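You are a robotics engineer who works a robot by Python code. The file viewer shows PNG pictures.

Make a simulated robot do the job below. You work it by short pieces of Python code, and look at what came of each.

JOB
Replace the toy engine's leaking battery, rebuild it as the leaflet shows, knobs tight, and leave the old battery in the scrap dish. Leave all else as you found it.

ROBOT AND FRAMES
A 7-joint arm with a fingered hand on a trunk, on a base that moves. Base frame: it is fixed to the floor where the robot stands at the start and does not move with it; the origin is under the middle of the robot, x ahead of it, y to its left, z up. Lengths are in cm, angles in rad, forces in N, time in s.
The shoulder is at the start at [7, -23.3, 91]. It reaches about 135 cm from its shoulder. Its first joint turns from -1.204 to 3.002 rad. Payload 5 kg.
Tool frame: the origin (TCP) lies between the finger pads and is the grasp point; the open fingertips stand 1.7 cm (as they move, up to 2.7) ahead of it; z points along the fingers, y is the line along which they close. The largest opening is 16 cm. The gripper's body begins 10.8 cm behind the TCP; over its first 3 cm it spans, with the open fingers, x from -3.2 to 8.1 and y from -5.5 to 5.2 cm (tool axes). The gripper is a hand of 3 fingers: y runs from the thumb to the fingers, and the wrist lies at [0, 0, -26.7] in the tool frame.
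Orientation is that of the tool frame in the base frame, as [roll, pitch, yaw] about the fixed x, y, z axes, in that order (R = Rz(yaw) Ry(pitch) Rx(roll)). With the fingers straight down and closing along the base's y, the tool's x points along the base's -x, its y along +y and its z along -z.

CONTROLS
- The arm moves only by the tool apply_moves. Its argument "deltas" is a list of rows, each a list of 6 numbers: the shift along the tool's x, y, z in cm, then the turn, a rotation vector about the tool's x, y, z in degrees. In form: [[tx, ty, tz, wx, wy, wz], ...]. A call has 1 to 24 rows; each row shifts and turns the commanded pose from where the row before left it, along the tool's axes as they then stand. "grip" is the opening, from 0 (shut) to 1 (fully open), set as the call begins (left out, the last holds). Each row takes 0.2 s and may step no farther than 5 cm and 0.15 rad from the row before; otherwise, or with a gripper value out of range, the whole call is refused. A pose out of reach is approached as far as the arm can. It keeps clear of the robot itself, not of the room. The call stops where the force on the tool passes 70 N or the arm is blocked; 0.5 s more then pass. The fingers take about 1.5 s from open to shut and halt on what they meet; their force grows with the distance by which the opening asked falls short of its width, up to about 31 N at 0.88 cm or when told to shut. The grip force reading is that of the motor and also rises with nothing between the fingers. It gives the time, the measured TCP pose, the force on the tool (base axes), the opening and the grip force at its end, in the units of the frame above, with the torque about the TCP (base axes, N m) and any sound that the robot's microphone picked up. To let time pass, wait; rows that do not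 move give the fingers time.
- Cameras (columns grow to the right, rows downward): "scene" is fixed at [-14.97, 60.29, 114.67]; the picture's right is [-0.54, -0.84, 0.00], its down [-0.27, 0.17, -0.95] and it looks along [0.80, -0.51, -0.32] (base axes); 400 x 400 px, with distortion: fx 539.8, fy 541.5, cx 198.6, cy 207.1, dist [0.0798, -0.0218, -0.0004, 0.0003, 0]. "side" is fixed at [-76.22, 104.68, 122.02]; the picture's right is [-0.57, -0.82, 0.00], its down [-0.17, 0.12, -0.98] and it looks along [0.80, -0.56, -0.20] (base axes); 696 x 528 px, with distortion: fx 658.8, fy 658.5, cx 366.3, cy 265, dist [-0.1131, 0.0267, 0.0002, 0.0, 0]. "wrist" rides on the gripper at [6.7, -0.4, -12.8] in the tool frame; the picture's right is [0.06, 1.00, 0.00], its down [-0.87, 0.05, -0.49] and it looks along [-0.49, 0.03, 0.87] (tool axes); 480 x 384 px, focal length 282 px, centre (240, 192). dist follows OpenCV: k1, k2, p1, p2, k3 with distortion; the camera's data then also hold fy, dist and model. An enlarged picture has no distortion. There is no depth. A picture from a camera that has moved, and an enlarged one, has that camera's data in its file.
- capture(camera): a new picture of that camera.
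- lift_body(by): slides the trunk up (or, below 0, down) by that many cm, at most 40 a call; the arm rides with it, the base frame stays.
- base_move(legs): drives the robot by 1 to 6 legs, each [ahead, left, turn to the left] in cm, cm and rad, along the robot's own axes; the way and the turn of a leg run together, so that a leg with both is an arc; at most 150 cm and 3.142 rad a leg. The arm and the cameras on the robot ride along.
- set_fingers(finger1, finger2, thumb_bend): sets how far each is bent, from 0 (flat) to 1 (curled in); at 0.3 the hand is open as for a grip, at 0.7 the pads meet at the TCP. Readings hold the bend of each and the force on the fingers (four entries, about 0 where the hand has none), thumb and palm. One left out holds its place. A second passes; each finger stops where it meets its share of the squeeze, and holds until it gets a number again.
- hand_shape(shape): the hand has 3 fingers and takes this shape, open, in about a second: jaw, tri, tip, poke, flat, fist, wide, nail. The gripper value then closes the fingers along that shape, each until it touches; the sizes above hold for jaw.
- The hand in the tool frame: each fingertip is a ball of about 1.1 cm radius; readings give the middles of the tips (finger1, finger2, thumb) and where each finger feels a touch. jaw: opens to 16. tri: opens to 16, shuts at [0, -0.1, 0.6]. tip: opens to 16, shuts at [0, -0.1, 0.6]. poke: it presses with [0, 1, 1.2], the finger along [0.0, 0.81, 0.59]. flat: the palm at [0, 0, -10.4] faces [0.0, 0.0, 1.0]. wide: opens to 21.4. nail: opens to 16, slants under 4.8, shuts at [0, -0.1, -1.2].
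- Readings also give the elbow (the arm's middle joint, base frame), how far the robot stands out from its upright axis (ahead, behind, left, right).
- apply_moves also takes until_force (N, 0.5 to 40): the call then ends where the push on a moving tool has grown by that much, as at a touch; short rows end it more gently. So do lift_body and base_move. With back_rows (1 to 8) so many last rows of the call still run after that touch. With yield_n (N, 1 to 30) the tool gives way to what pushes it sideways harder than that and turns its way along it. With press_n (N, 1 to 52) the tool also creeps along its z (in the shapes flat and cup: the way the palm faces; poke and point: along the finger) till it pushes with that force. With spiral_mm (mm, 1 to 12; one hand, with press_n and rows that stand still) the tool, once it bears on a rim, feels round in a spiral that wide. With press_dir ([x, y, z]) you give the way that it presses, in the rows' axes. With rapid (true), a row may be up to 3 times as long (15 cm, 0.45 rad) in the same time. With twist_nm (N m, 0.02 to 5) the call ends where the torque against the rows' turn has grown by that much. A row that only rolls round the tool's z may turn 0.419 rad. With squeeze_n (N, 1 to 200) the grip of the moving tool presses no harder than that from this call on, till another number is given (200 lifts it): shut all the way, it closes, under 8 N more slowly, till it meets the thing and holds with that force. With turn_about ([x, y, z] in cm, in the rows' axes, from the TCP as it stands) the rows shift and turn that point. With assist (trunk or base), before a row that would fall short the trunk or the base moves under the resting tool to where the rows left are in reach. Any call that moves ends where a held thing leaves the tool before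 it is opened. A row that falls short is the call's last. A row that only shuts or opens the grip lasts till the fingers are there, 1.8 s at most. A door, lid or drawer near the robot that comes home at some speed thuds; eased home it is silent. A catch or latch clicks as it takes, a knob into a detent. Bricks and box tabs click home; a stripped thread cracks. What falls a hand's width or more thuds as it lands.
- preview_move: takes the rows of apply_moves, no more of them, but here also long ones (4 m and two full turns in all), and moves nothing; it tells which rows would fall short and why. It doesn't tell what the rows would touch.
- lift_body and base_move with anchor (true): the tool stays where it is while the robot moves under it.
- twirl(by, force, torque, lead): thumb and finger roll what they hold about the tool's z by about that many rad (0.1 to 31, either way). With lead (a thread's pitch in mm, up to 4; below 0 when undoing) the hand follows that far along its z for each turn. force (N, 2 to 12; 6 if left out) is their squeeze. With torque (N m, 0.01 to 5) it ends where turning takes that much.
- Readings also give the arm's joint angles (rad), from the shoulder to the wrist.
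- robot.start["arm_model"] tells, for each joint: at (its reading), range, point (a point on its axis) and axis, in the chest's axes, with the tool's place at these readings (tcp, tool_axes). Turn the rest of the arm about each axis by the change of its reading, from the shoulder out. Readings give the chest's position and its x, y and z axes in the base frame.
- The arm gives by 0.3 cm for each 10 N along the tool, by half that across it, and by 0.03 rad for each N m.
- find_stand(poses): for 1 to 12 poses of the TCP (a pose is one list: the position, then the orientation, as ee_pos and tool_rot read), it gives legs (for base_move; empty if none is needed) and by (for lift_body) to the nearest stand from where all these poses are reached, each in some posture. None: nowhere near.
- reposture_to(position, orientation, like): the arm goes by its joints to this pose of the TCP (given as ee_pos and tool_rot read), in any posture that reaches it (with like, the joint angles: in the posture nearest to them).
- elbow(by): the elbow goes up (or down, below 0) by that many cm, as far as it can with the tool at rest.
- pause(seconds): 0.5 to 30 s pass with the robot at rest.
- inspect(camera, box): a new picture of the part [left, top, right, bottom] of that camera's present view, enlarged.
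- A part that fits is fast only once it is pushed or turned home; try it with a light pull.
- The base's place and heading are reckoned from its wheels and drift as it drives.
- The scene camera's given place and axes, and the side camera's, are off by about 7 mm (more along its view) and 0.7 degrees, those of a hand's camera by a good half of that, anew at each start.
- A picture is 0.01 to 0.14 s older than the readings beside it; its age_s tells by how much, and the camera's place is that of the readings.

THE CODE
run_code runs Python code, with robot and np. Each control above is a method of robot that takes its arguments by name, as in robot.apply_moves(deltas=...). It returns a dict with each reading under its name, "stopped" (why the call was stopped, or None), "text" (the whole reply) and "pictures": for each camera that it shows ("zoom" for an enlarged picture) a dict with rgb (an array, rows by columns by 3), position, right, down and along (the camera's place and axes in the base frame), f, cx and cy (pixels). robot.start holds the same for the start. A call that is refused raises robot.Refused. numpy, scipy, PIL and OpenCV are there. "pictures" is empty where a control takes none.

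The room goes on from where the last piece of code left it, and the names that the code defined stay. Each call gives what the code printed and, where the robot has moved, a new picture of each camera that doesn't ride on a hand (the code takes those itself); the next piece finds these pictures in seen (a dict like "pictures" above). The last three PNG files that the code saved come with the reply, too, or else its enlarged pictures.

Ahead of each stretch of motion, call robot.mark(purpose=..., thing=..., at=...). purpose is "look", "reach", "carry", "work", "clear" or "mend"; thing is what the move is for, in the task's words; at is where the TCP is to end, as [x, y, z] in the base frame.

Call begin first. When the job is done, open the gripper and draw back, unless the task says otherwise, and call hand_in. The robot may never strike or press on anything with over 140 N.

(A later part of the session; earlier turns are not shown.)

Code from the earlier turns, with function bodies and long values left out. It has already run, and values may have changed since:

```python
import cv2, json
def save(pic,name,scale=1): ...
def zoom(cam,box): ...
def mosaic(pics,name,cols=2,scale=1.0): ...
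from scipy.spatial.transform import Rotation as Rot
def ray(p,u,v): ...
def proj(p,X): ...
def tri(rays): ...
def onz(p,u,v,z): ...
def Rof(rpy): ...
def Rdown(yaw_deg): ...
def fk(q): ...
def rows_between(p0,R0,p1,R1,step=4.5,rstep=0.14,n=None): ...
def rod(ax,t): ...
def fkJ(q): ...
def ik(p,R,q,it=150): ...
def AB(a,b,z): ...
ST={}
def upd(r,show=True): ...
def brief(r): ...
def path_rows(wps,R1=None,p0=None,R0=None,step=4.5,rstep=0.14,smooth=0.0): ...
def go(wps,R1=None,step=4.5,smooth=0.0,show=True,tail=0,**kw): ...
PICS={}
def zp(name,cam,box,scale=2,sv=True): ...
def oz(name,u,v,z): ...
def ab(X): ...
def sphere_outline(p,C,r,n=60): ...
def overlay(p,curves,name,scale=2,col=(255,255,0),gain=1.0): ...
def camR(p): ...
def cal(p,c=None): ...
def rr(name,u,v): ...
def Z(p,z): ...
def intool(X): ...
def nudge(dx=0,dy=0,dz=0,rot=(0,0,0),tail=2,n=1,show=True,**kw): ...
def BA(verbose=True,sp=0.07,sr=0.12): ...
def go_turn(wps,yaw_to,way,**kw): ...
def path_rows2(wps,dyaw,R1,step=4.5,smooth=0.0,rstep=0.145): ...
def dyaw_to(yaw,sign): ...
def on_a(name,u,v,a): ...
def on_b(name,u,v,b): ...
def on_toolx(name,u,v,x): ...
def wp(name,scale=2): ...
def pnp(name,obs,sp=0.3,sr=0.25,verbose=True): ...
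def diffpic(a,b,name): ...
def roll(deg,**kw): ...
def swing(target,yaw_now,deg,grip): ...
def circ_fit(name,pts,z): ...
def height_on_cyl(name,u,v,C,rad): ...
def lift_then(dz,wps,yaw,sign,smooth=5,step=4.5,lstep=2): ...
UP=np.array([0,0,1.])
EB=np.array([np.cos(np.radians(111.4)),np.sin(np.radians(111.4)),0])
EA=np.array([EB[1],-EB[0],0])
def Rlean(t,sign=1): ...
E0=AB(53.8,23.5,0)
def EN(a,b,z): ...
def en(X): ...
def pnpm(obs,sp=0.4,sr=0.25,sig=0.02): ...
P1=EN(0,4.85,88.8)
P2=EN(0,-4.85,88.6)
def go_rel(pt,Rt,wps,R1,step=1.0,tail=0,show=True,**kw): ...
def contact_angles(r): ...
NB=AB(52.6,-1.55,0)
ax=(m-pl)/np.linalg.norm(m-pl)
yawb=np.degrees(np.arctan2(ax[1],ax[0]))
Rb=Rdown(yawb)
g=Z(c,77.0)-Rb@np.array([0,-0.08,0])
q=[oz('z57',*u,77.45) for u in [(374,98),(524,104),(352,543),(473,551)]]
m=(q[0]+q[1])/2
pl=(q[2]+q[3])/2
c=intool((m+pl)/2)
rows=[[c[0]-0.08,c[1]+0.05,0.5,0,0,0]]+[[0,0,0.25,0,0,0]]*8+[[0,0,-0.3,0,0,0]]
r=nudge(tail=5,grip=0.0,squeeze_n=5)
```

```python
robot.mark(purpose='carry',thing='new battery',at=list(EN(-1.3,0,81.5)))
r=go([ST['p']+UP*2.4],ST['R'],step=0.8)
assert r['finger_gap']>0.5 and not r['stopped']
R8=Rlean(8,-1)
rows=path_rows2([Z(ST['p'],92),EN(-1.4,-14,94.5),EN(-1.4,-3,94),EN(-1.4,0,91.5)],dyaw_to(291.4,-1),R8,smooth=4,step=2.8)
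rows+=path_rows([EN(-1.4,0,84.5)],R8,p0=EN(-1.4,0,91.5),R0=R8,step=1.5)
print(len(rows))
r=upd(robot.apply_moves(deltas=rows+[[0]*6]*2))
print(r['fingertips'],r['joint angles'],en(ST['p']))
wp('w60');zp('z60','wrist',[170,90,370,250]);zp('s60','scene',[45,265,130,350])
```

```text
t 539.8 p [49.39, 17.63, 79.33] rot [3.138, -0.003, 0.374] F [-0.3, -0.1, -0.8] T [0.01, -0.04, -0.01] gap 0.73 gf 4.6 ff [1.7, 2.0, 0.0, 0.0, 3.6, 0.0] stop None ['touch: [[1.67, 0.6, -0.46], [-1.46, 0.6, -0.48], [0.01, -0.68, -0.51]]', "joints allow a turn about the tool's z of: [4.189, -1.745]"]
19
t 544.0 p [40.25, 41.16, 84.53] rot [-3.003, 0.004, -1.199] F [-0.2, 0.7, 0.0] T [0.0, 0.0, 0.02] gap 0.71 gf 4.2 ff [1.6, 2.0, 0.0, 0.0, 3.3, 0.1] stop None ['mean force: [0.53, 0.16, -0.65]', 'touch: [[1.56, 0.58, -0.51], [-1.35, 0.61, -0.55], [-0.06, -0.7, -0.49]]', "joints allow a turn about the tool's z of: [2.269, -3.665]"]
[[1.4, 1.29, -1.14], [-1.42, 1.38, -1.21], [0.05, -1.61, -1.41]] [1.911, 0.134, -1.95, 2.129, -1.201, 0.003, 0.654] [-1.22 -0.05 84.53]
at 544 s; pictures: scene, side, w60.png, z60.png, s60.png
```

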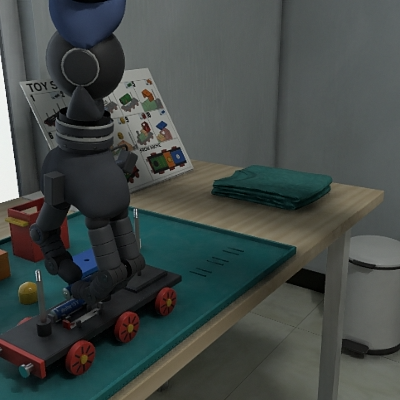

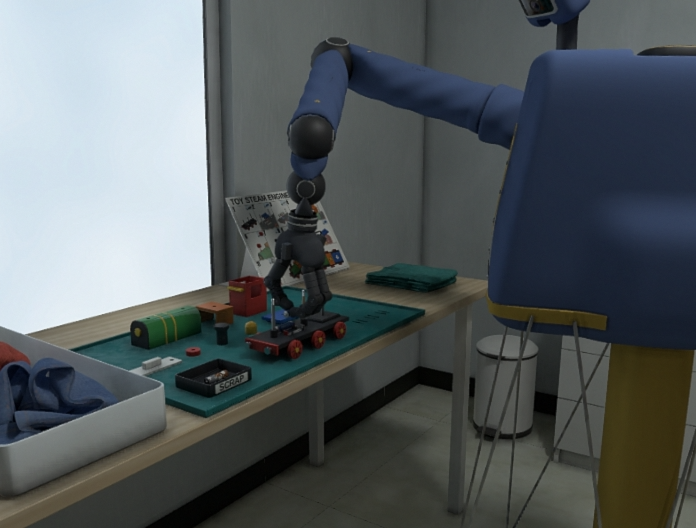

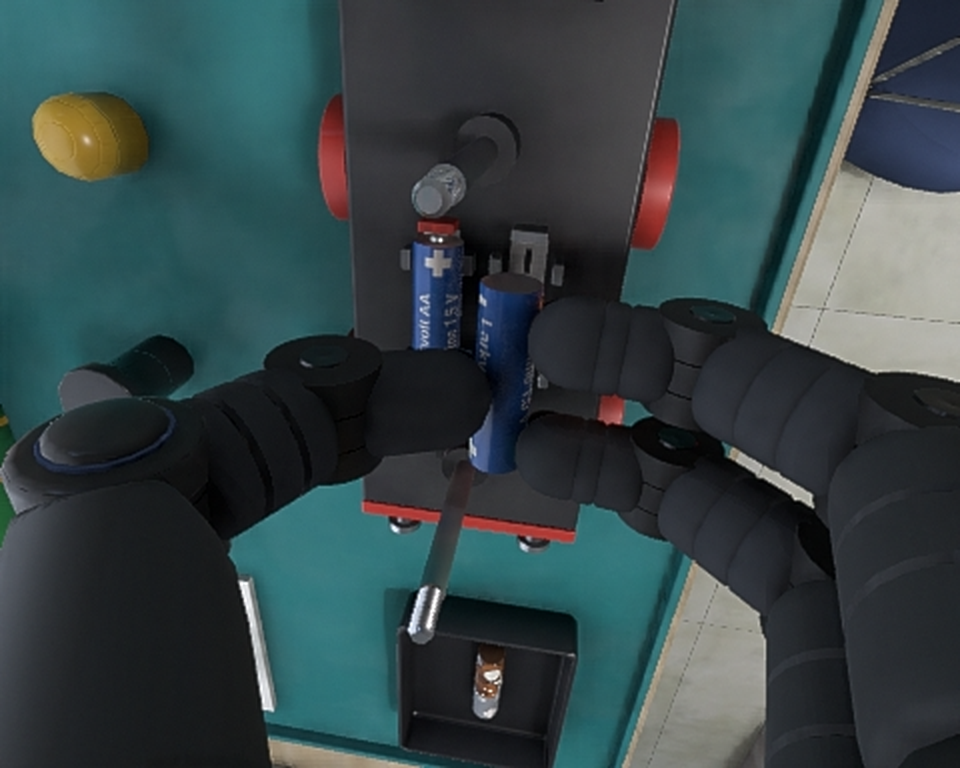

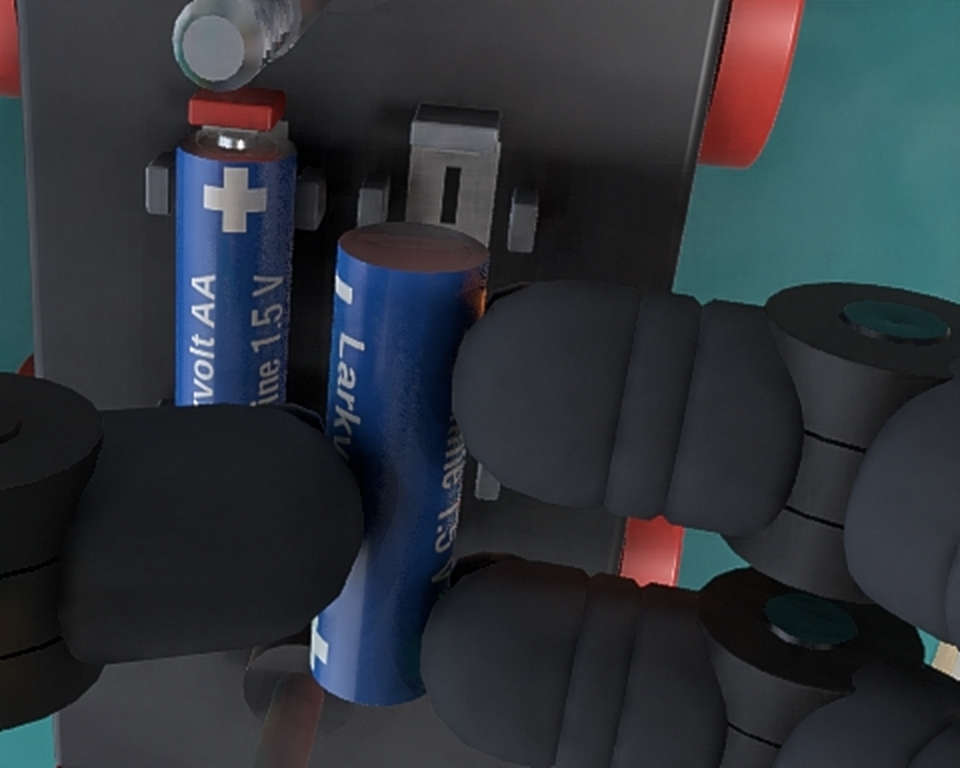

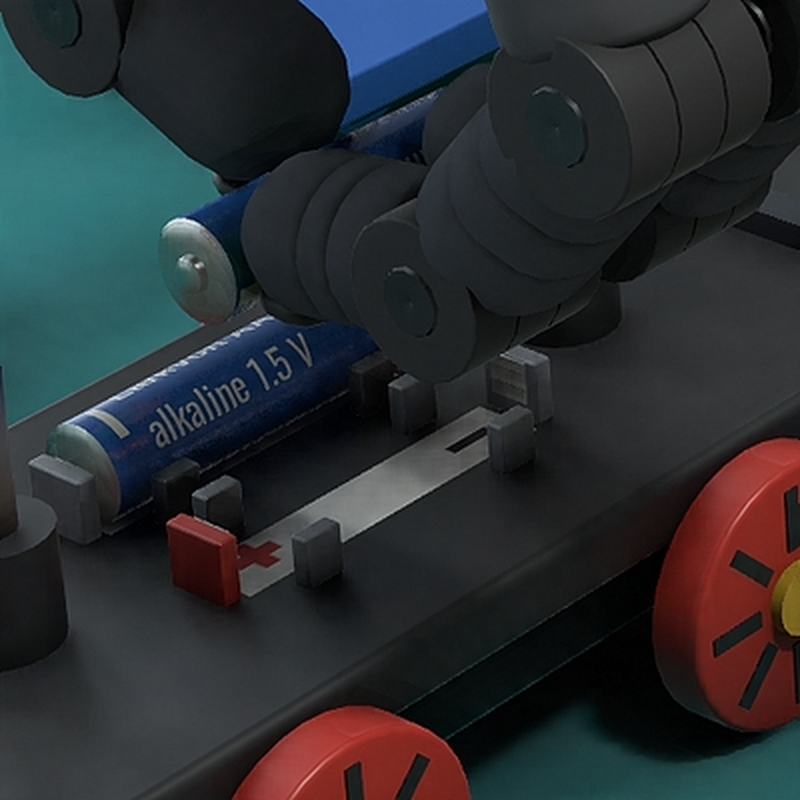

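```python
def tool_pt(name,u,v,z):
    P=PICS[name];o,d=rr(name,u,v);R=P['tR'];o=R.T@(o-P['tp']);d=R.T@d
    return o+d*(z-o[2])/d[2]
# camera data in pictures carry their own reading noise: take the tool pose from the camera's pose
MOUNT_p=np.array([6.61,-0.37,-12.805]);MOUNT_R=np.array([[0.0612,0.9982,0.0],[-0.8697,0.0533,-0.4909],[-0.49,0.030,0.8712]]).T
U_,_,V_=np.linalg.svd(MOUNT_R);MOUNT_R=U_@V_
def fixpose(name):
    P=PICS[name];Rc=camR(P);U_,_,V_=np.linalg.svd(Rc);Rc=U_@V_
    P['tR']=Rc@MOUNT_R.T;P['tp']=np.array(P['position'])-P['tR']@MOUNT_p
for n in('z60','w60'):
    a=PICS[n]['tp'].copy();fixpose(n);print(PICS[n]['tp']-a)
pt,Rt=pnpm([('z60',212,48,P2),('z60',231,115,EN(1.3,-2.76,81.65)),('z60',456,133,EN(-1.3,-2.76,81.65)),('w60',421,636,P1)],sr=0.25)
mi=tool_pt('z60',413,248,-0.47);pe=(tool_pt('z60',309,670,-0.47)+tool_pt('z60',431,676,-0.47))/2
print('in tool',mi,pe,'dia',np.linalg.norm(tool_pt('z60',337,245,-0.47)-tool_pt('z60',489,252,-0.47)))
print('minus',en(pt+Rt@mi),'plus',en(pt+Rt@pe))
def world_pt(name,u,v,pt,Rt,z):
    P=PICS[name];o,d=rr(name,u,v);R=P['tR'];o=pt+Rt@R.T@(o-P['tp']);d=Rt@R.T@d
    return o+d*(z-o[2])/d[2]
print('grey inner edge',en(world_pt('z60',456,143,pt,Rt,81.65)),'good bat + end',en(world_pt('z60',236,148,pt,Rt,81.5)))
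a_=en(pt+Rt@pe)[0]
def scene_en(name,u,v,a):
    o,d=rr(name,u,v);return en(o+d*(a-(o-E0)@EA)/(d@EA))
print('scene: nub tip',scene_en('s60',184,273,a_),'red inner top',scene_en('s60',207,526,-1.3),'red outer top',scene_en('s60',194,532,-1.3),'grey inner top',scene_en('s60',512,360,-1.3))
```

```text
[0.08 0.11 0.03]
[0.08 0.11 0.03]
pnp: true [-1.14 -0.07 84.61] read [-1.12  0.02 84.56] rot [-0.22 -0.11 -0.21] resid [ 0.3  0.7  0.3 -1.3 -0.3  0.4 -0.3  0.2]
in tool [ 2.45 -0.07 -0.47] [-2.44 -0.09 -0.47] dia 1.4149523433209805
minus [-1.15 -2.52 85.09] plus [-1.1   2.37 85.1 ]
grey inner edge [-1.32 -2.66 81.65] good bat + end [ 1.27 -2.31 81.5 ]
scene: nub tip [-1.1   2.37 85.  ] red inner top [-1.3   2.57 81.61] red outer top [-1.3   2.78 81.63] grey inner top [-1.3  -2.73 81.52]
at 544 s; pictures: none, as the robot has not moved
```

```python
Rn=Rot.from_euler('z',0.4,degrees=True).as_matrix()@Rt
go_rel(pt,Rt,[pt-EA*0.17+EB*0.02-UP*2.45],Rn,step=0.65,tail=2)
wp('w61',0);zp('z61','wrist',[170,100,350,244]);zp('s61','scene',[45,280,115,350]);zp('d61','side',[266,296,316,338],scale=1.5)
```

```text
t 545.3 p [40.13, 41.27, 82.15] rot [-3.004, 0.001, -1.193] F [0.4, 0.1, 0.1] T [0.03, 0.01, -0.01] gap 0.71 gf 4.9 ff [1.6, 1.9, 0.1, 0.0, 3.4, 0.0] stop None ['mean force: [0.06, -0.1, -0.1]', 'touch: [[1.61, 0.6, -0.5], [-1.38, 0.58, -0.49], [-0.07, -0.73, -0.46]]', "joints allow a turn about the tool's z of: [2.269, -3.665]"]
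at 545 s; pictures: scene, side, z61.png, s61.png, d61.png
```

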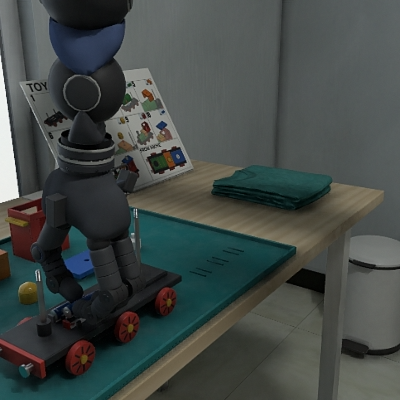

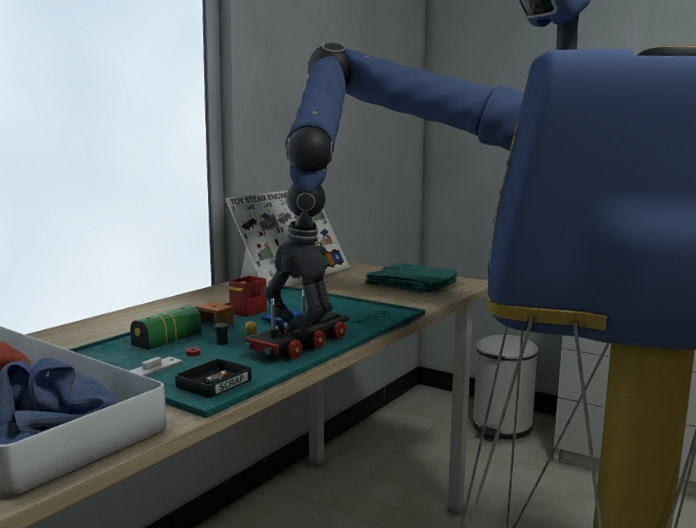

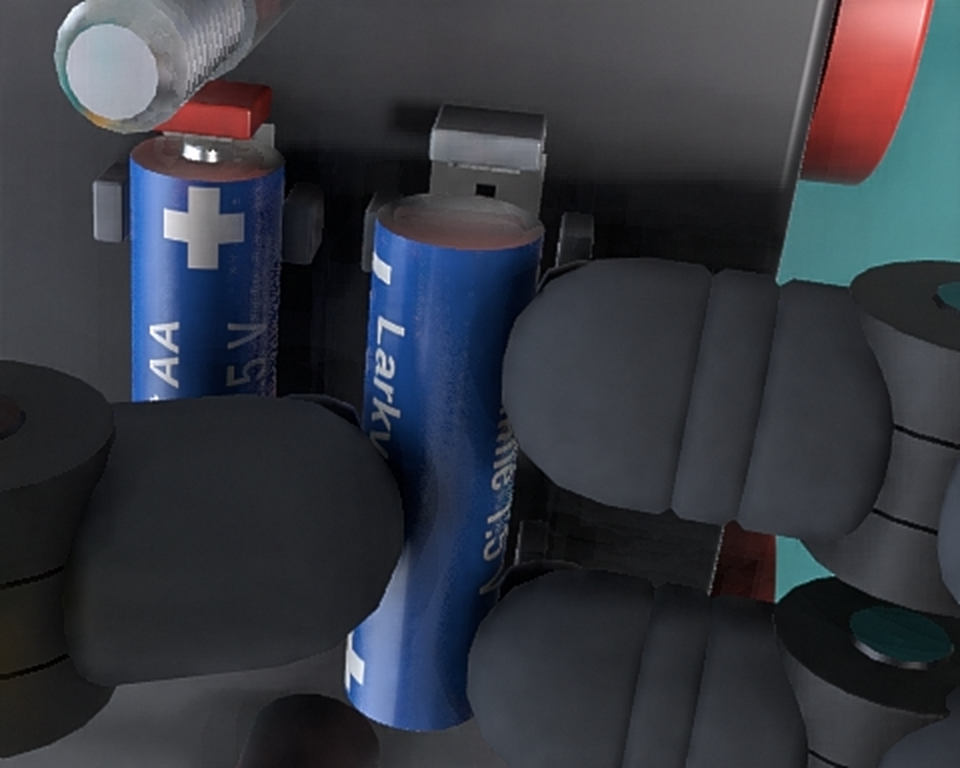

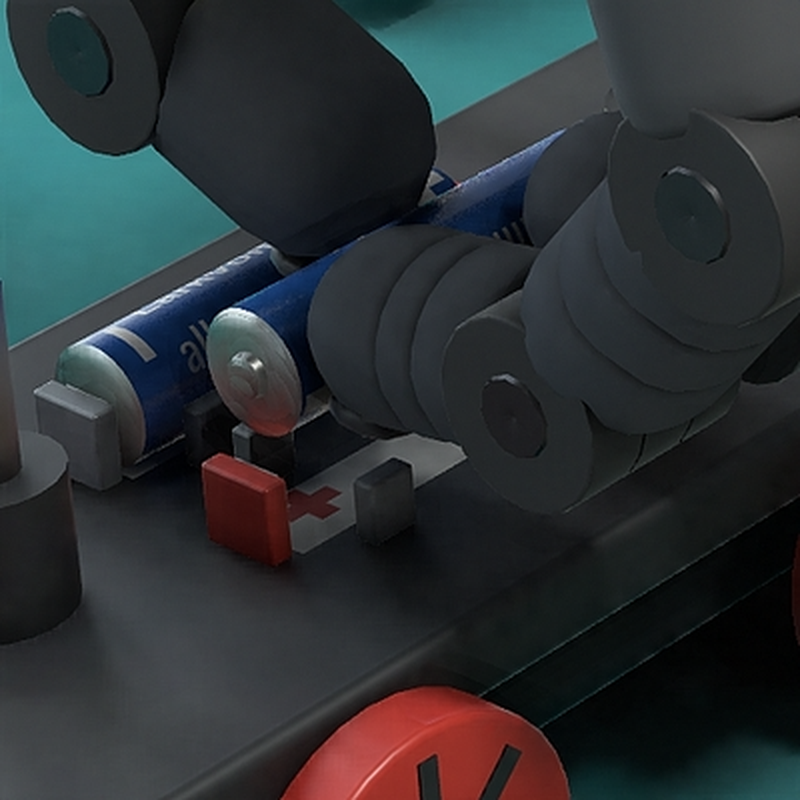

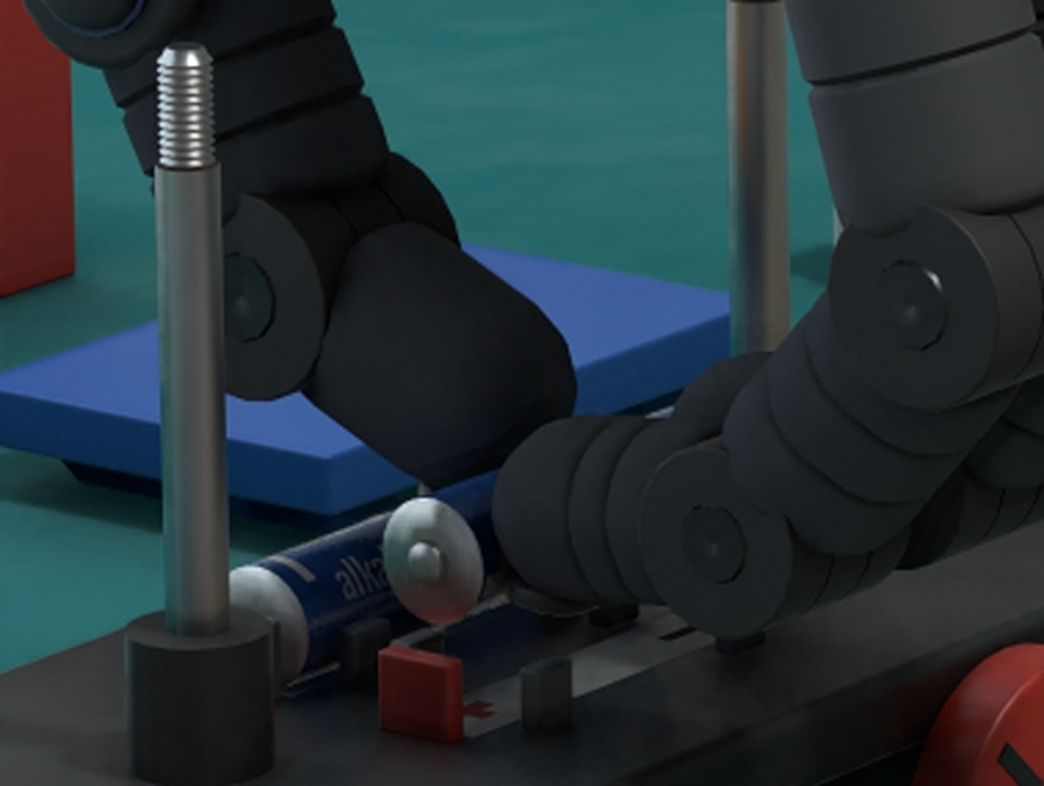

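```python
for n in('z61','w61'):fixpose(n)
pt,Rt=pnpm([('z61',112,74,P2),('z61',490,150,EN(-1.3,-2.76,81.65)),('z61',203,123,EN(1.3,-2.76,81.65))],sr=0.2)
mi=tool_pt('z61',459,221,-0.47);pe=(tool_pt('z61',344,692,-0.47)+tool_pt('z61',478,700,-0.47))/2
print('minus',en(pt+Rt@mi),'plus',en(pt+Rt@pe),'grey inner',en(world_pt('z61',489,165,pt,Rt,81.65)))
print('tabs',en(world_pt('z61',578,243,pt,Rt,81.4)),en(world_pt('z61',106,210,pt,Rt,81.4)))
for a_ in (-1.2,-1.3):
    print(a_,'scene end face',scene_en('s61',255,372,a_),'nub tip',scene_en('s61',242,379,a_),'| side end face',scene_en('d61',433,561,a_),'nub',scene_en('d61',421,563,a_))
print('old end face',scene_en('s42',277,475,-1.3),'red outer/inner',scene_en('s61',238,476,-1.3),scene_en('s61',252,468,-1.3),'side',scene_en('d61',410,654,-1.3),scene_en('d61',430,650,-1.3))
X,e=tri([rr('s61',255,372),ray(cal(PICS['z61']),(411+.5)/2-.5,(696+.5)/2-.5)]);print(en(X),e)
```

```text
pnp: true [-1.15  0.05 82.12] read [-1.18  0.02 82.17] rot [-0.23 -0.22 -0.1 ] resid [ 0.4  1.2  0.3  0.1 -0.8 -1.4]
minus [-1.14 -2.4  82.59] plus [-1.13  2.51 82.59] grey inner [-1.3  -2.63 81.65]
tabs [-2.17 -1.92 81.4 ] [ 2.27 -1.73 81.4 ]
-1.2 scene end face [-1.2   2.31 82.57] nub tip [-1.2   2.48 82.57] | side end face [-1.2   2.23 82.53] nub [-1.2   2.43 82.56]
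-1.3 scene end face [-1.3   2.39 82.64] nub tip [-1.3   2.56 82.64] | side end face [-1.3   2.35 82.58] nub [-1.3   2.55 82.61]
old end face [-1.3   2.23 81.36] red outer/inner [-1.3   2.73 81.6 ] [-1.3   2.55 81.6 ] side [-1.3   2.76 81.62] [-1.3   2.42 81.58]
[-1.22  2.41 82.66] [0.07703742921425134, 0.07703742921424407]
at 545 s; pictures: none, as the robot has not moved
```

```python
w=pt-EA*0.14-EB*0.11
r=go_rel(pt,Rt,[w-UP*0.1,w-UP*1.25],Rt,step=0.14,until_force=2.5)
print(r['fingertips'],en(ST['p']))
wp('w62',0);zp('z62','wrist',[170,100,350,244]);zp('s62','scene',[45,280,115,350]);zp('d62','side',[266,296,316,338],scale=1.5)
```

```text
t 547.6 p [40.03, 40.94, 81.28] rot [-3.004, 0.001, -1.193] F [0.4, 1.3, 1.3] T [0.01, 0.01, 0.01] gap 0.69 gf 4.9 ff [2.0, 2.1, 0.0, 0.0, 5.4, 0.0] stop stopped in row 9: the force on the tool changed by as much as was asked; the commanded pose now lies on the row's line, as far along as the tool got ['touch: [[1.53, 0.66, -0.4], [-1.52, 0.63, -0.39], [0.0, -0.85, -0.42]]', "joints allow a turn about the tool's z of: [2.269, -3.665]", "stopped in row 9: the force on the tool changed by as much as was asked; the commanded pose now lies on the row's line, as far along as the tool got"]
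[[1.52, 1.31, -1.22], [-1.47, 1.31, -1.22], [0.05, -1.61, -1.41]] [-1.51 -0.18 81.28]
at 548 s; pictures: scene, side, z62.png, s62.png, d62.png
```

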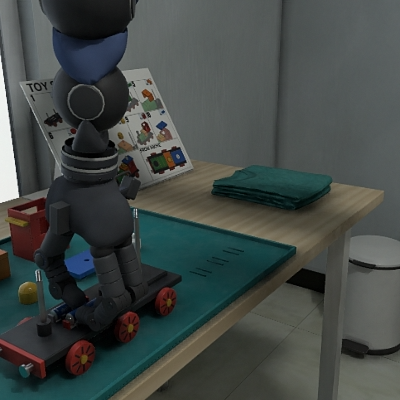

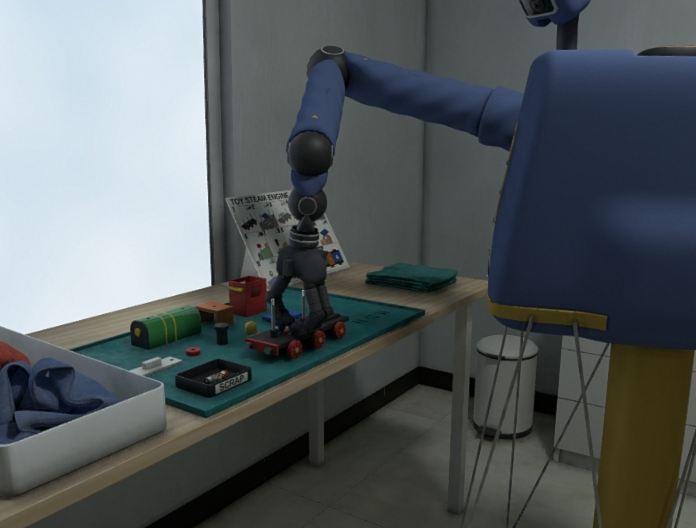

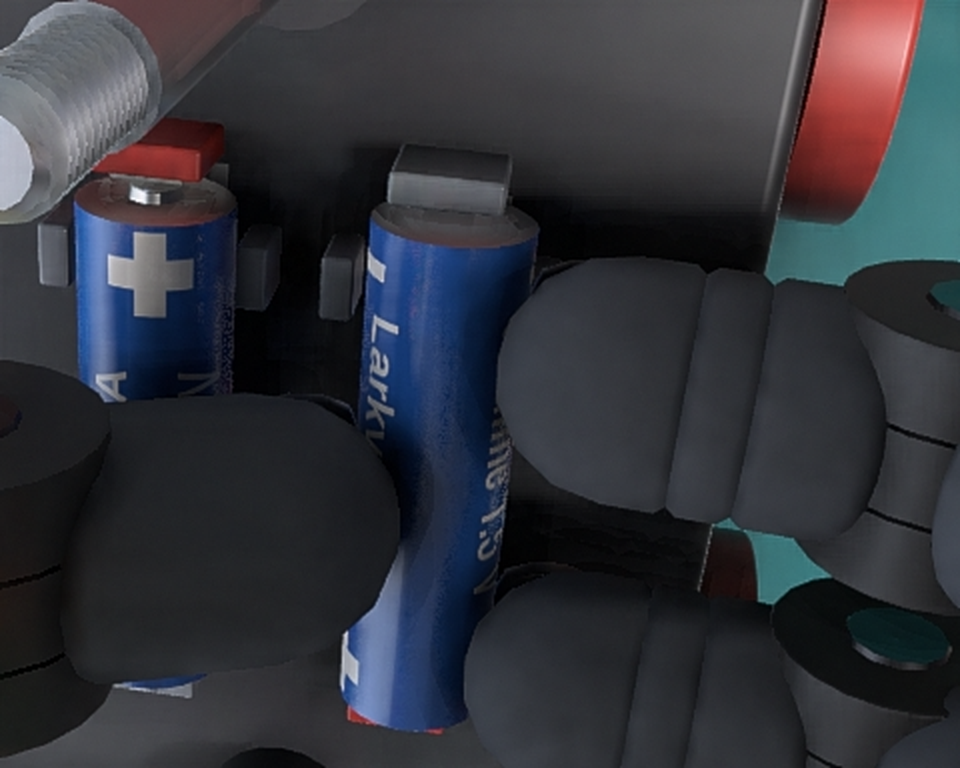

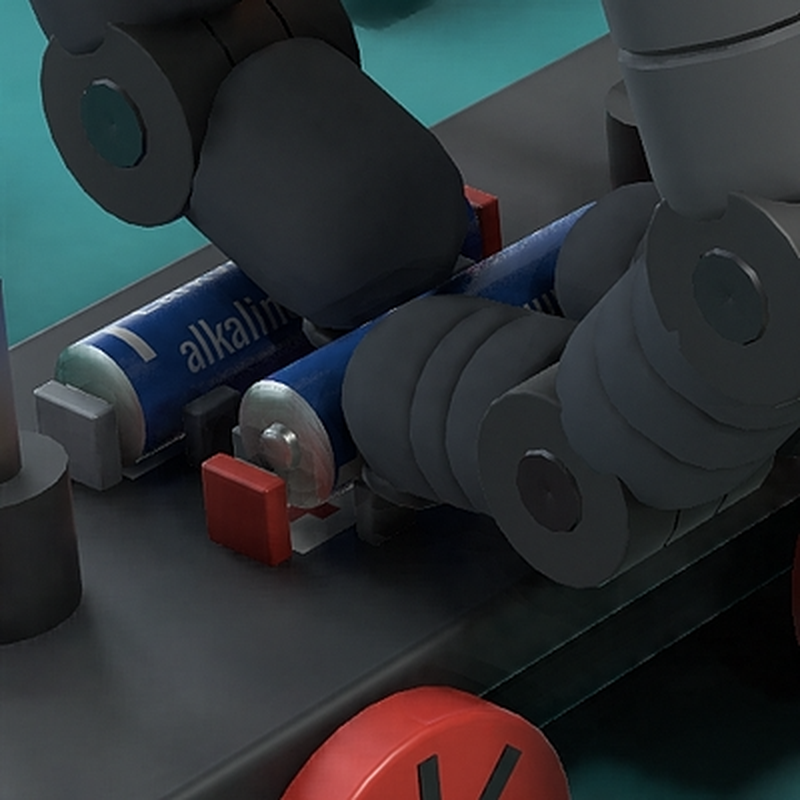

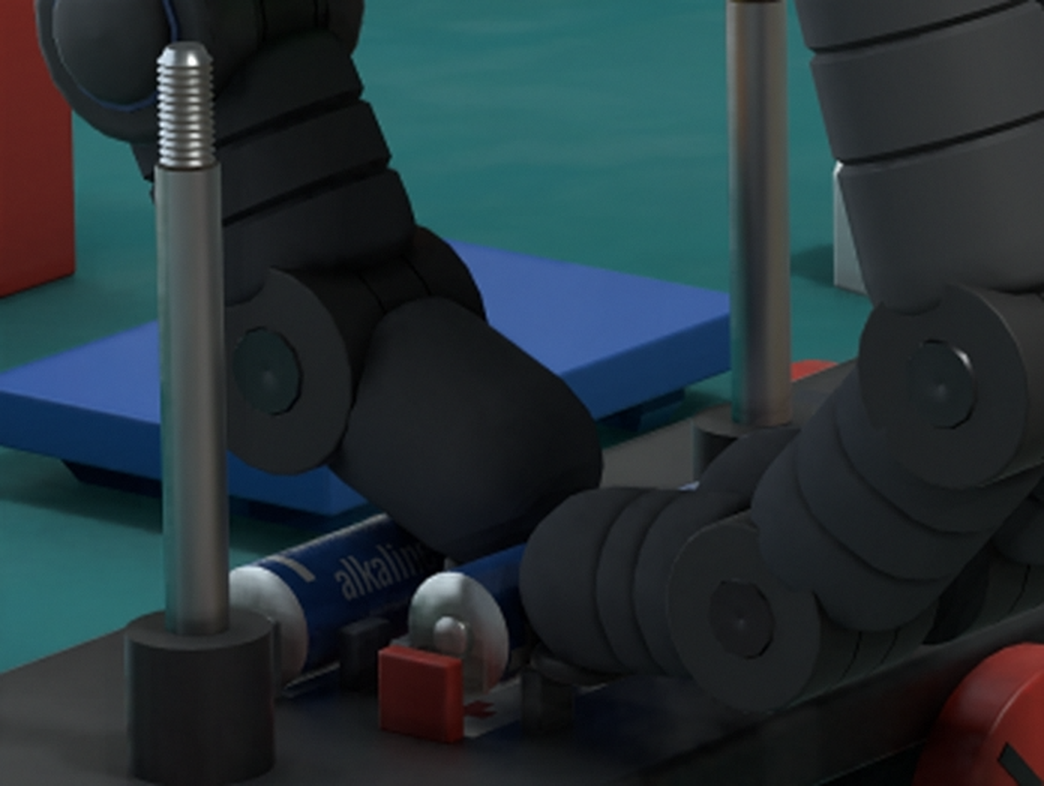

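```python
robot.mark(purpose='clear',thing='new battery',at=list(EN(-1,0,86)))
r=upd(robot.apply_moves(deltas=[[0.0,0.06,-0.05,0,0,0]]+[[0]*6]*3,grip=0.08))
zp('s63','scene',[45,280,115,350])
r=go([ST['p']+UP*4.0],ST['R'],step=1.0,tail=1)
zp('z64','wrist',[170,80,350,224]);zp('s64','scene',[45,280,115,350])
```

```text
t 549.0 p [40.01, 40.9, 81.29] rot [-3.004, 0.003, -1.192] F [0.5, -0.4, -0.4] T [0.0, -0.02, 0.03] gap 1.28 gf 0.1 ff [0.1, 0.0, 0.1, 0.1, 0.3, 0.0] stop None ['mean force: [-0.27, -0.32, -0.01]', 'touch: [-, -, [-0.06, -2.65, -0.39]]', "joints allow a turn about the tool's z of: [2.269, -3.665]"]
t 550.1 p [39.98, 41.04, 85.34] rot [-3.005, 0.004, -1.188] F [0.0, -0.4, 0.6] T [-0.01, 0.02, 0.02] gap 1.23 gf 0.0 ff [0.0, 0.0, 0.0, 0.0, 0.0, 0.0] stop None ["joints allow a turn about the tool's z of: [2.269, -3.665]"]
at 550 s; pictures: scene, side, s63.png, z64.png, s64.png
```

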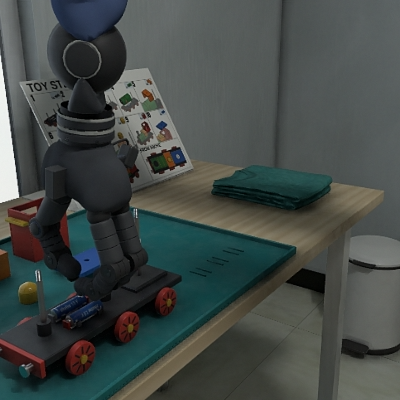

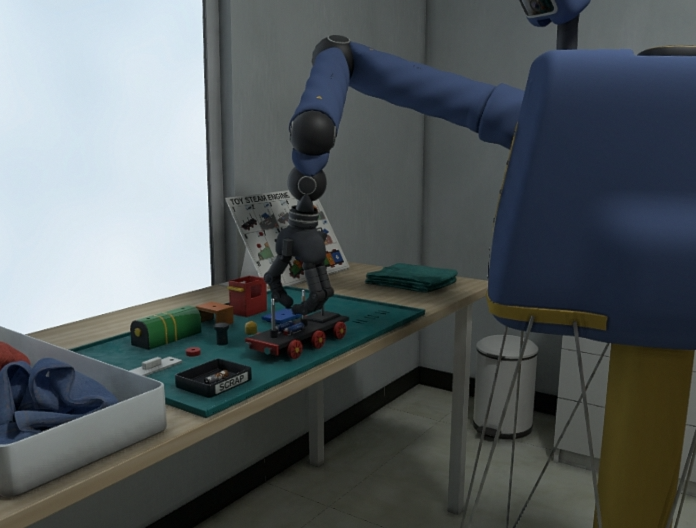

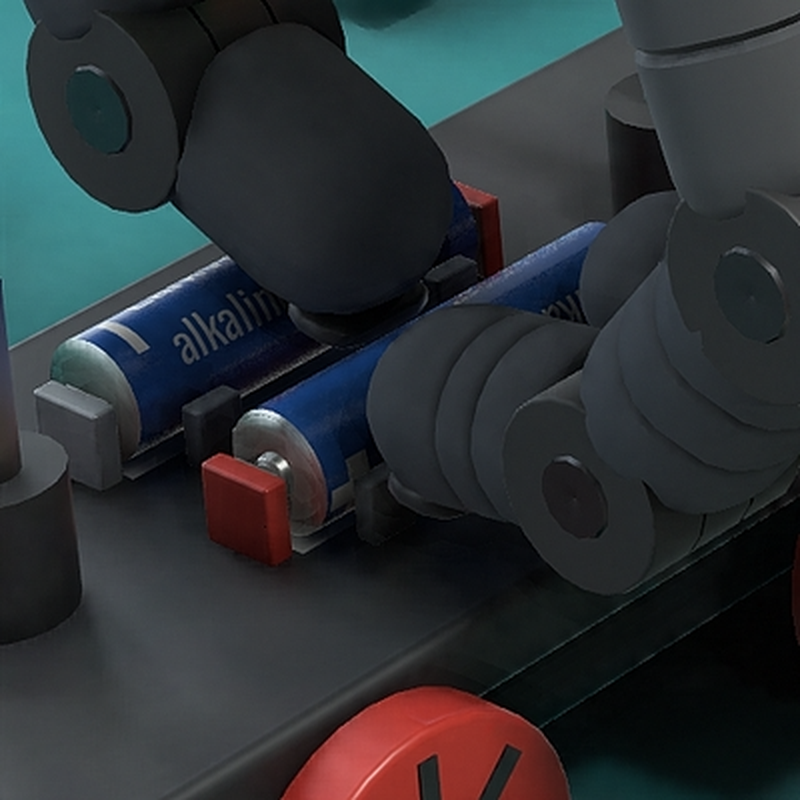

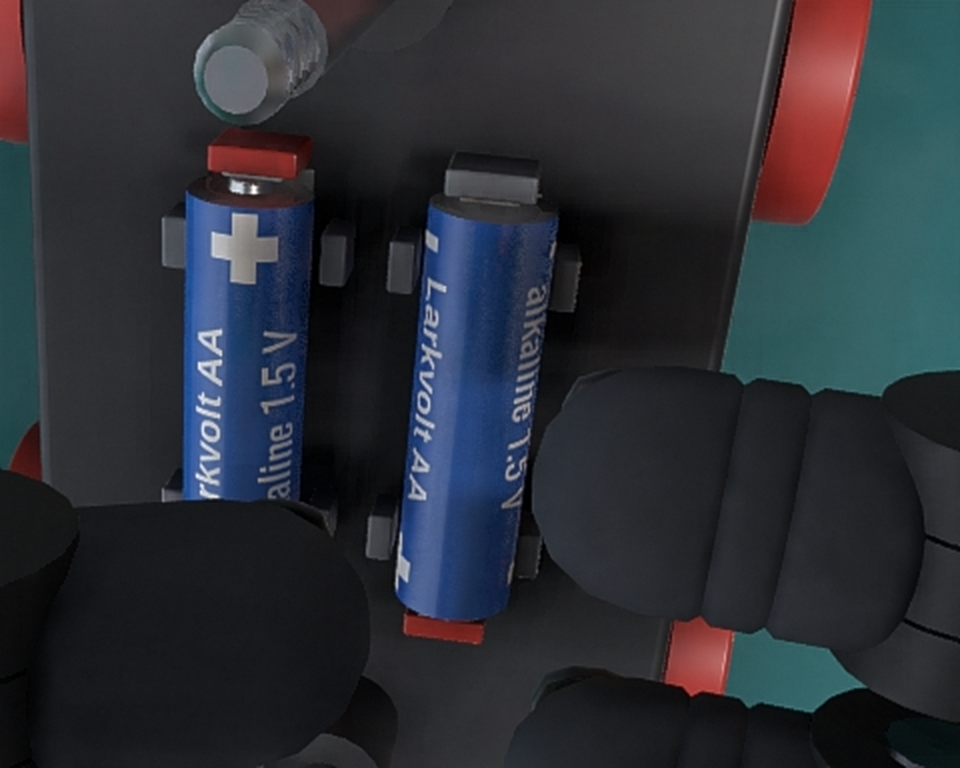

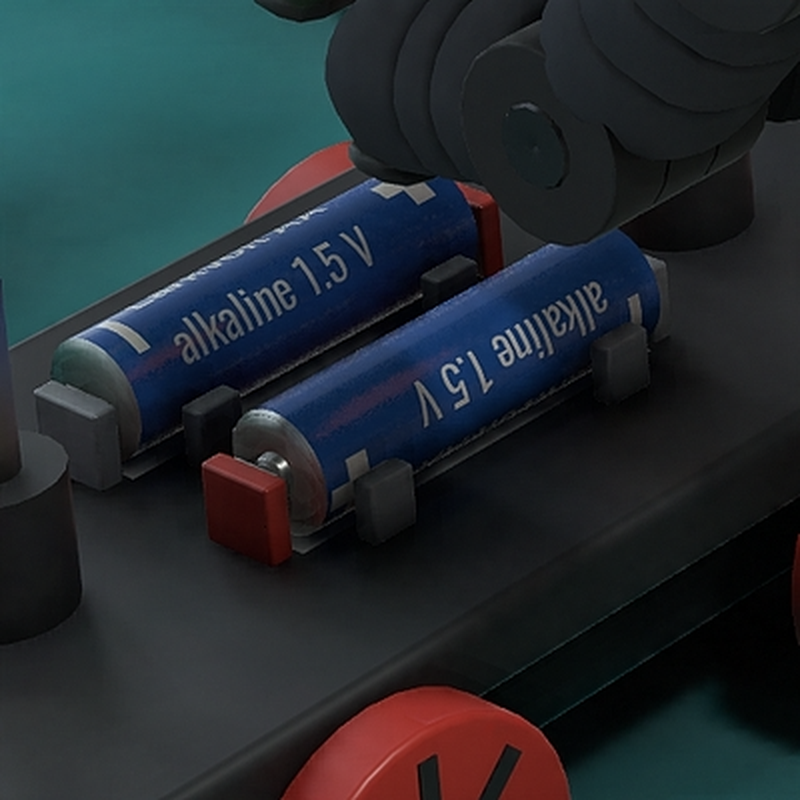

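```python
RD=Rdown(291.35)
def wz(name,box,scale=2,sv=True):
    p=zp(name,'wrist',box,scale,sv);fixpose(name);return p
def wf(name,sv=True):
    p=wp(name,2 if sv else 0);fixpose(name);return p
for n in PICS:
    if PICS[n].get('cam')=='wrist' and 'position' in PICS[n]:fixpose(n)
# cover corners and holes as it was left
cv=[oz('cover_p',*u,77.15) for u in [(435,99),(599,109),(542,508),(428,503)]];print([ab(c) for c in cv]);CV=np.mean(cv,0)
print(ab(CV),ab(PICS['cover_p']['tp']))
robot.mark(purpose='reach',thing='battery cover',at=list(Z(CV,79.05)))
go([Z(ST['p'],92),AB(61,35,93),Z(CV,87)],RD,smooth=4,step=3.6)
upd(robot.hand_shape(shape='jaw'),False)
go([Z(CV,82.0)],RD,step=0.8,grip=0.12,tail=3,squeeze_n=9)
print(ST['r']['fingertips'])
wf('w65')
```

```text
[array([69.9 , 42.08, 77.15]), array([66.12, 42.08, 77.15]), array([66.14, 54.06, 77.15]), array([69.94, 54.05, 77.15])]
[68.02 48.07 77.15] [67.91 48.01 79.06]
t 553.0 p [45.61, 69.89, 86.85] rot [-3.141, -0.002, -1.202] F [0.0, 0.2, -0.4] T [0.02, -0.03, 0.0] gap 1.23 gf 0.0 ff [0.0, 0.0, 0.1, 0.1, 0.0, 0.0] stop None ["joints allow a turn about the tool's z of: [2.967, -2.793]"]
t 556.4 p [45.58, 69.51, 82.02] rot [3.14, -0.005, -1.193] F [0.4, 0.4, 0.5] T [0.01, 0.0, -0.01] gap 2.63 gf 0.0 ff [0.0, 0.0, 0.0, 0.0, 0.1, 0.0] stop None ['mean force: [-0.05, -0.03, 0.14]', "joints allow a turn about the tool's z of: [2.967, -3.491]"]
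[[1.54, 2.05, 0.63], [-1.47, 1.98, 0.61], [-0.01, -2.83, 0.53]]
at 557 s; pictures: scene, side, w65.png
```

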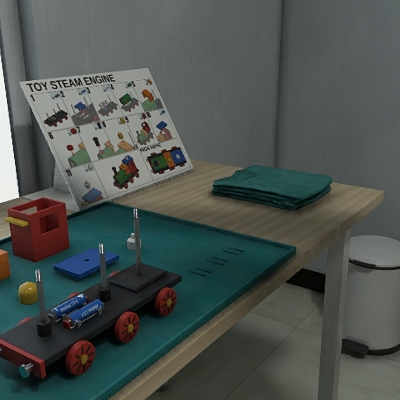

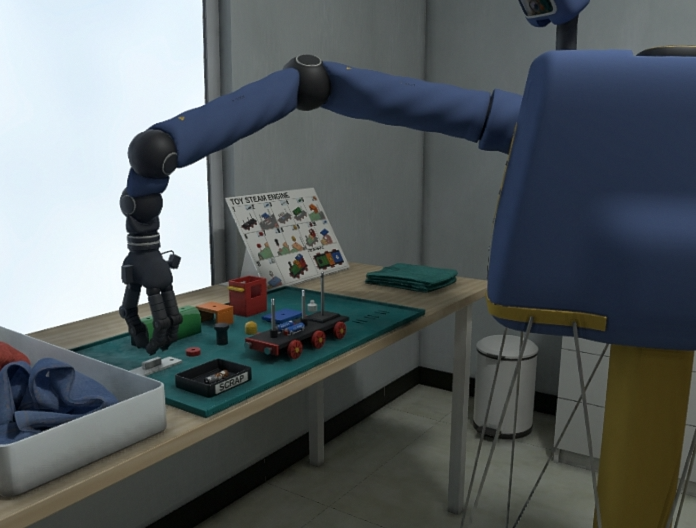

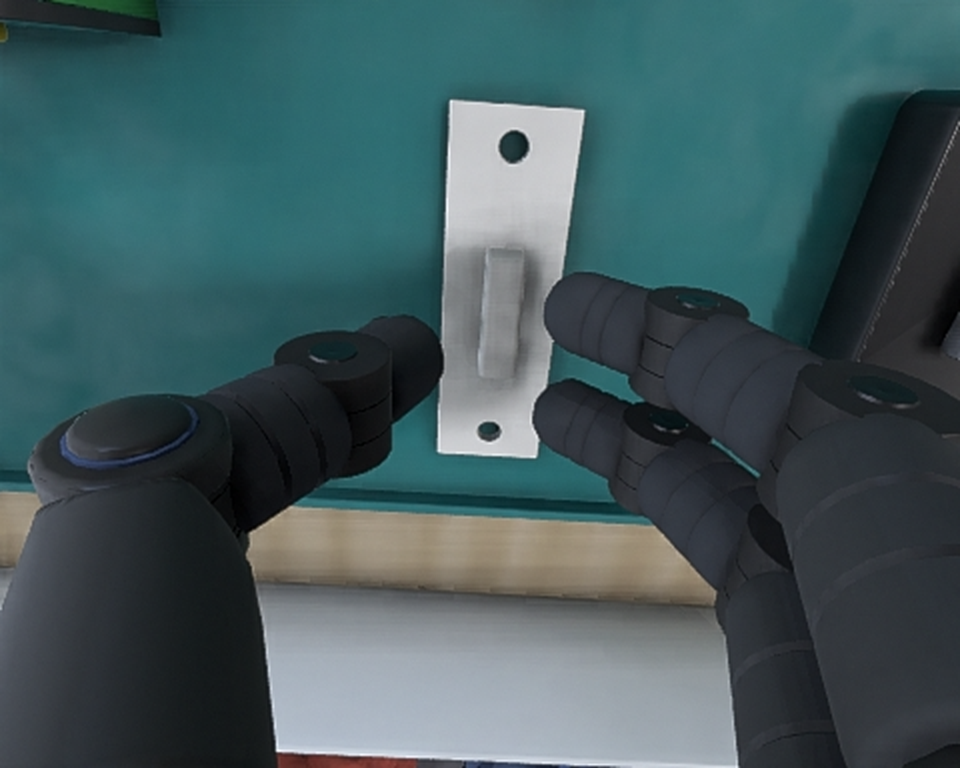

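```python
def refine(name,u,v,win=3):
    p=PICS[name];s=p['scale'];g=cv2.cvtColor(np.asarray(p['rgb']).astype(np.uint8),cv2.COLOR_RGB2GRAY)
    c=np.array([[[(u+.5)/s-.5,(v+.5)/s-.5]]],np.float32)
    c2=cv2.cornerSubPix(g,c.copy(),(win,win),(-1,-1),(3,40,0.01))[0,0]
    q=(c2+.5)*s-.5
    return (float(q[0]),float(q[1])) if np.hypot(q[0]-u,q[1]-v)<2.5*s else (u,v)
A=[refine('cover_p',*u) for u in [(435,99),(599,109),(542,508),(428,503)]]
B=[refine('w65',*u) for u in [(450,99),(585,110),(537,458),(438,453)]]
print(np.array(A),np.array(B))
cv=[oz('cover_p',*u,77.15) for u in A]
pt,Rt=pnpm([('w65',*b,X) for b,X in zip(B,cv)],sr=0.3)
ref_p=PICS['cover_p']['tp'];ref_R=PICS['cover_p']['tR']
print('ref',en(ref_p),np.degrees(Rot.from_matrix(Rt.T@ref_R).as_rotvec()))
# aim a little nearer the block's middle than last time
tg=ref_p+ref_R@np.array([-0.03,-0.04,0])
rows=path_rows([tg+UP*0.8],ref_R,p0=pt,R0=Rt,step=0.8)+[[0,0,0.2,0,0,0]]*6+[[0,0,-0.17,0,0,0]]
r=upd(robot.apply_moves(deltas=rows,grip=0.115,until_force=2.0,back_rows=1))
r=nudge(tail=3,grip=0.0,squeeze_n=10)
print(r['fingertips'])
wf('w66')
```

```text
[[434.61  99.39]
 [598.05 109.62]
 [541.32 507.84]
 [428.09 502.95]] [[449.23  99.43]
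 [584.22 109.56]
 [535.8  457.65]
 [436.85 451.43]]
pnp: true [14.16 24.46 82.1 ] read [14.05 24.41 82.16] rot [ 0.02 -0.03  0.  ] resid [ 0.1  0.1 -0.  -0.1 -0.1 -0.4 -0.   0.4]
ref [14.02 24.56 79.06] [-0.09 -0.16  0.52]
t 559.3 p [45.44, 69.67, 78.78] rot [3.14, -0.007, -1.202] F [-0.2, -0.5, -0.2] T [0.01, -0.03, 0.0] gap 1.92 gf 0.1 ff [0.0, 0.0, 0.0, 0.1, 0.1, 0.1] stop None ["joints allow a turn about the tool's z of: [2.967, -3.491]"]
t 560.7 p [45.37, 69.76, 78.82] rot [3.14, -0.005, -1.202] F [0.2, 0.9, 0.9] T [0.04, 0.03, -0.06] gap 1.49 gf 10.2 ff [4.5, 4.5, 0.1, 0.0, 9.3, 0.0] stop None ['mean force: [-0.03, 0.1, 0.42]', 'touch: [[1.29, 1.71, 1.81], [-1.61, 1.7, 1.78], [0.2, -1.97, 1.66]]', "joints allow a turn about the tool's z of: [2.967, -3.491]"]
[[1.49, 1.91, 0.69], [-1.5, 1.82, 0.54], [0.0, -1.91, 0.5]]
at 561 s; pictures: scene, side, w66.png
```

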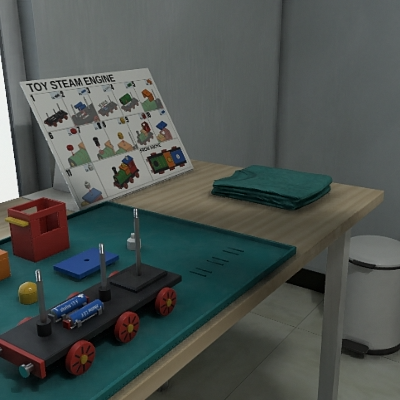

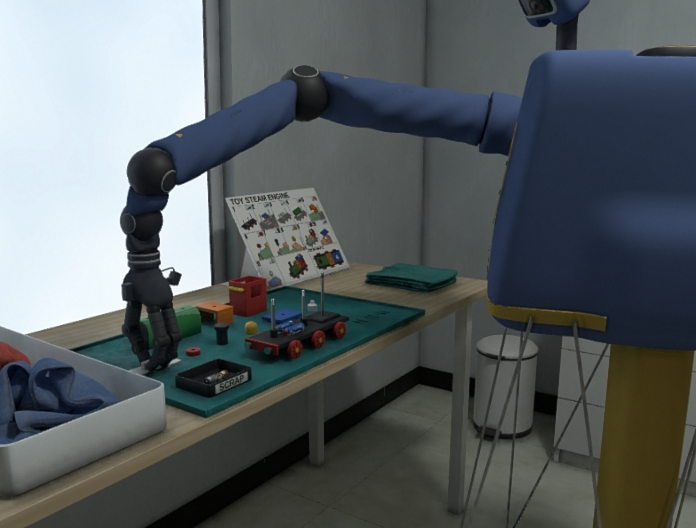

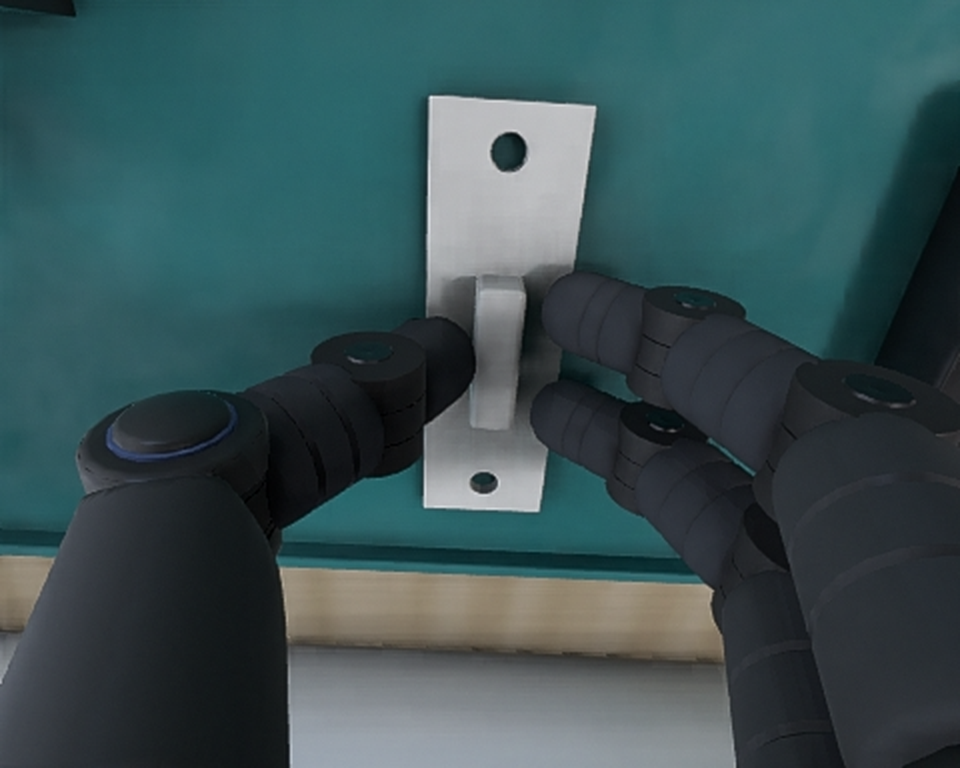

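```python
robot.mark(purpose='mend',thing='battery cover',at=list(ST['p']+UP*0.25))
upd(robot.apply_moves(deltas=[[0]*6,[0]*6,[0,-0.03,-0.25,0,0,0],[0]*6],grip=0.125),False)
r=nudge(tail=3,grip=0.0,squeeze_n=10)
print(r['fingertips'])
wf('w66')
```

```text
t 563.9 p [45.37, 69.73, 78.95] rot [3.14, -0.007, -1.202] F [0.6, -0.1, 0.7] T [0.03, 0.03, 0.0] gap 0.88 gf 10.4 ff [4.6, 4.5, 0.1, 0.0, 9.5, 0.0] stop None ['mean force: [0.01, -0.02, 0.25]', 'touch: [[1.51, 0.64, 0.63], [-1.54, 0.65, 0.62], [0.01, -0.7, 0.58]]', "joints allow a turn about the tool's z of: [2.967, -3.491]"]
[[1.56, 1.36, 0.65], [-1.47, 1.44, 0.63], [0.03, -1.64, 0.54]]
at 564 s; pictures: scene, side, w66.png
```

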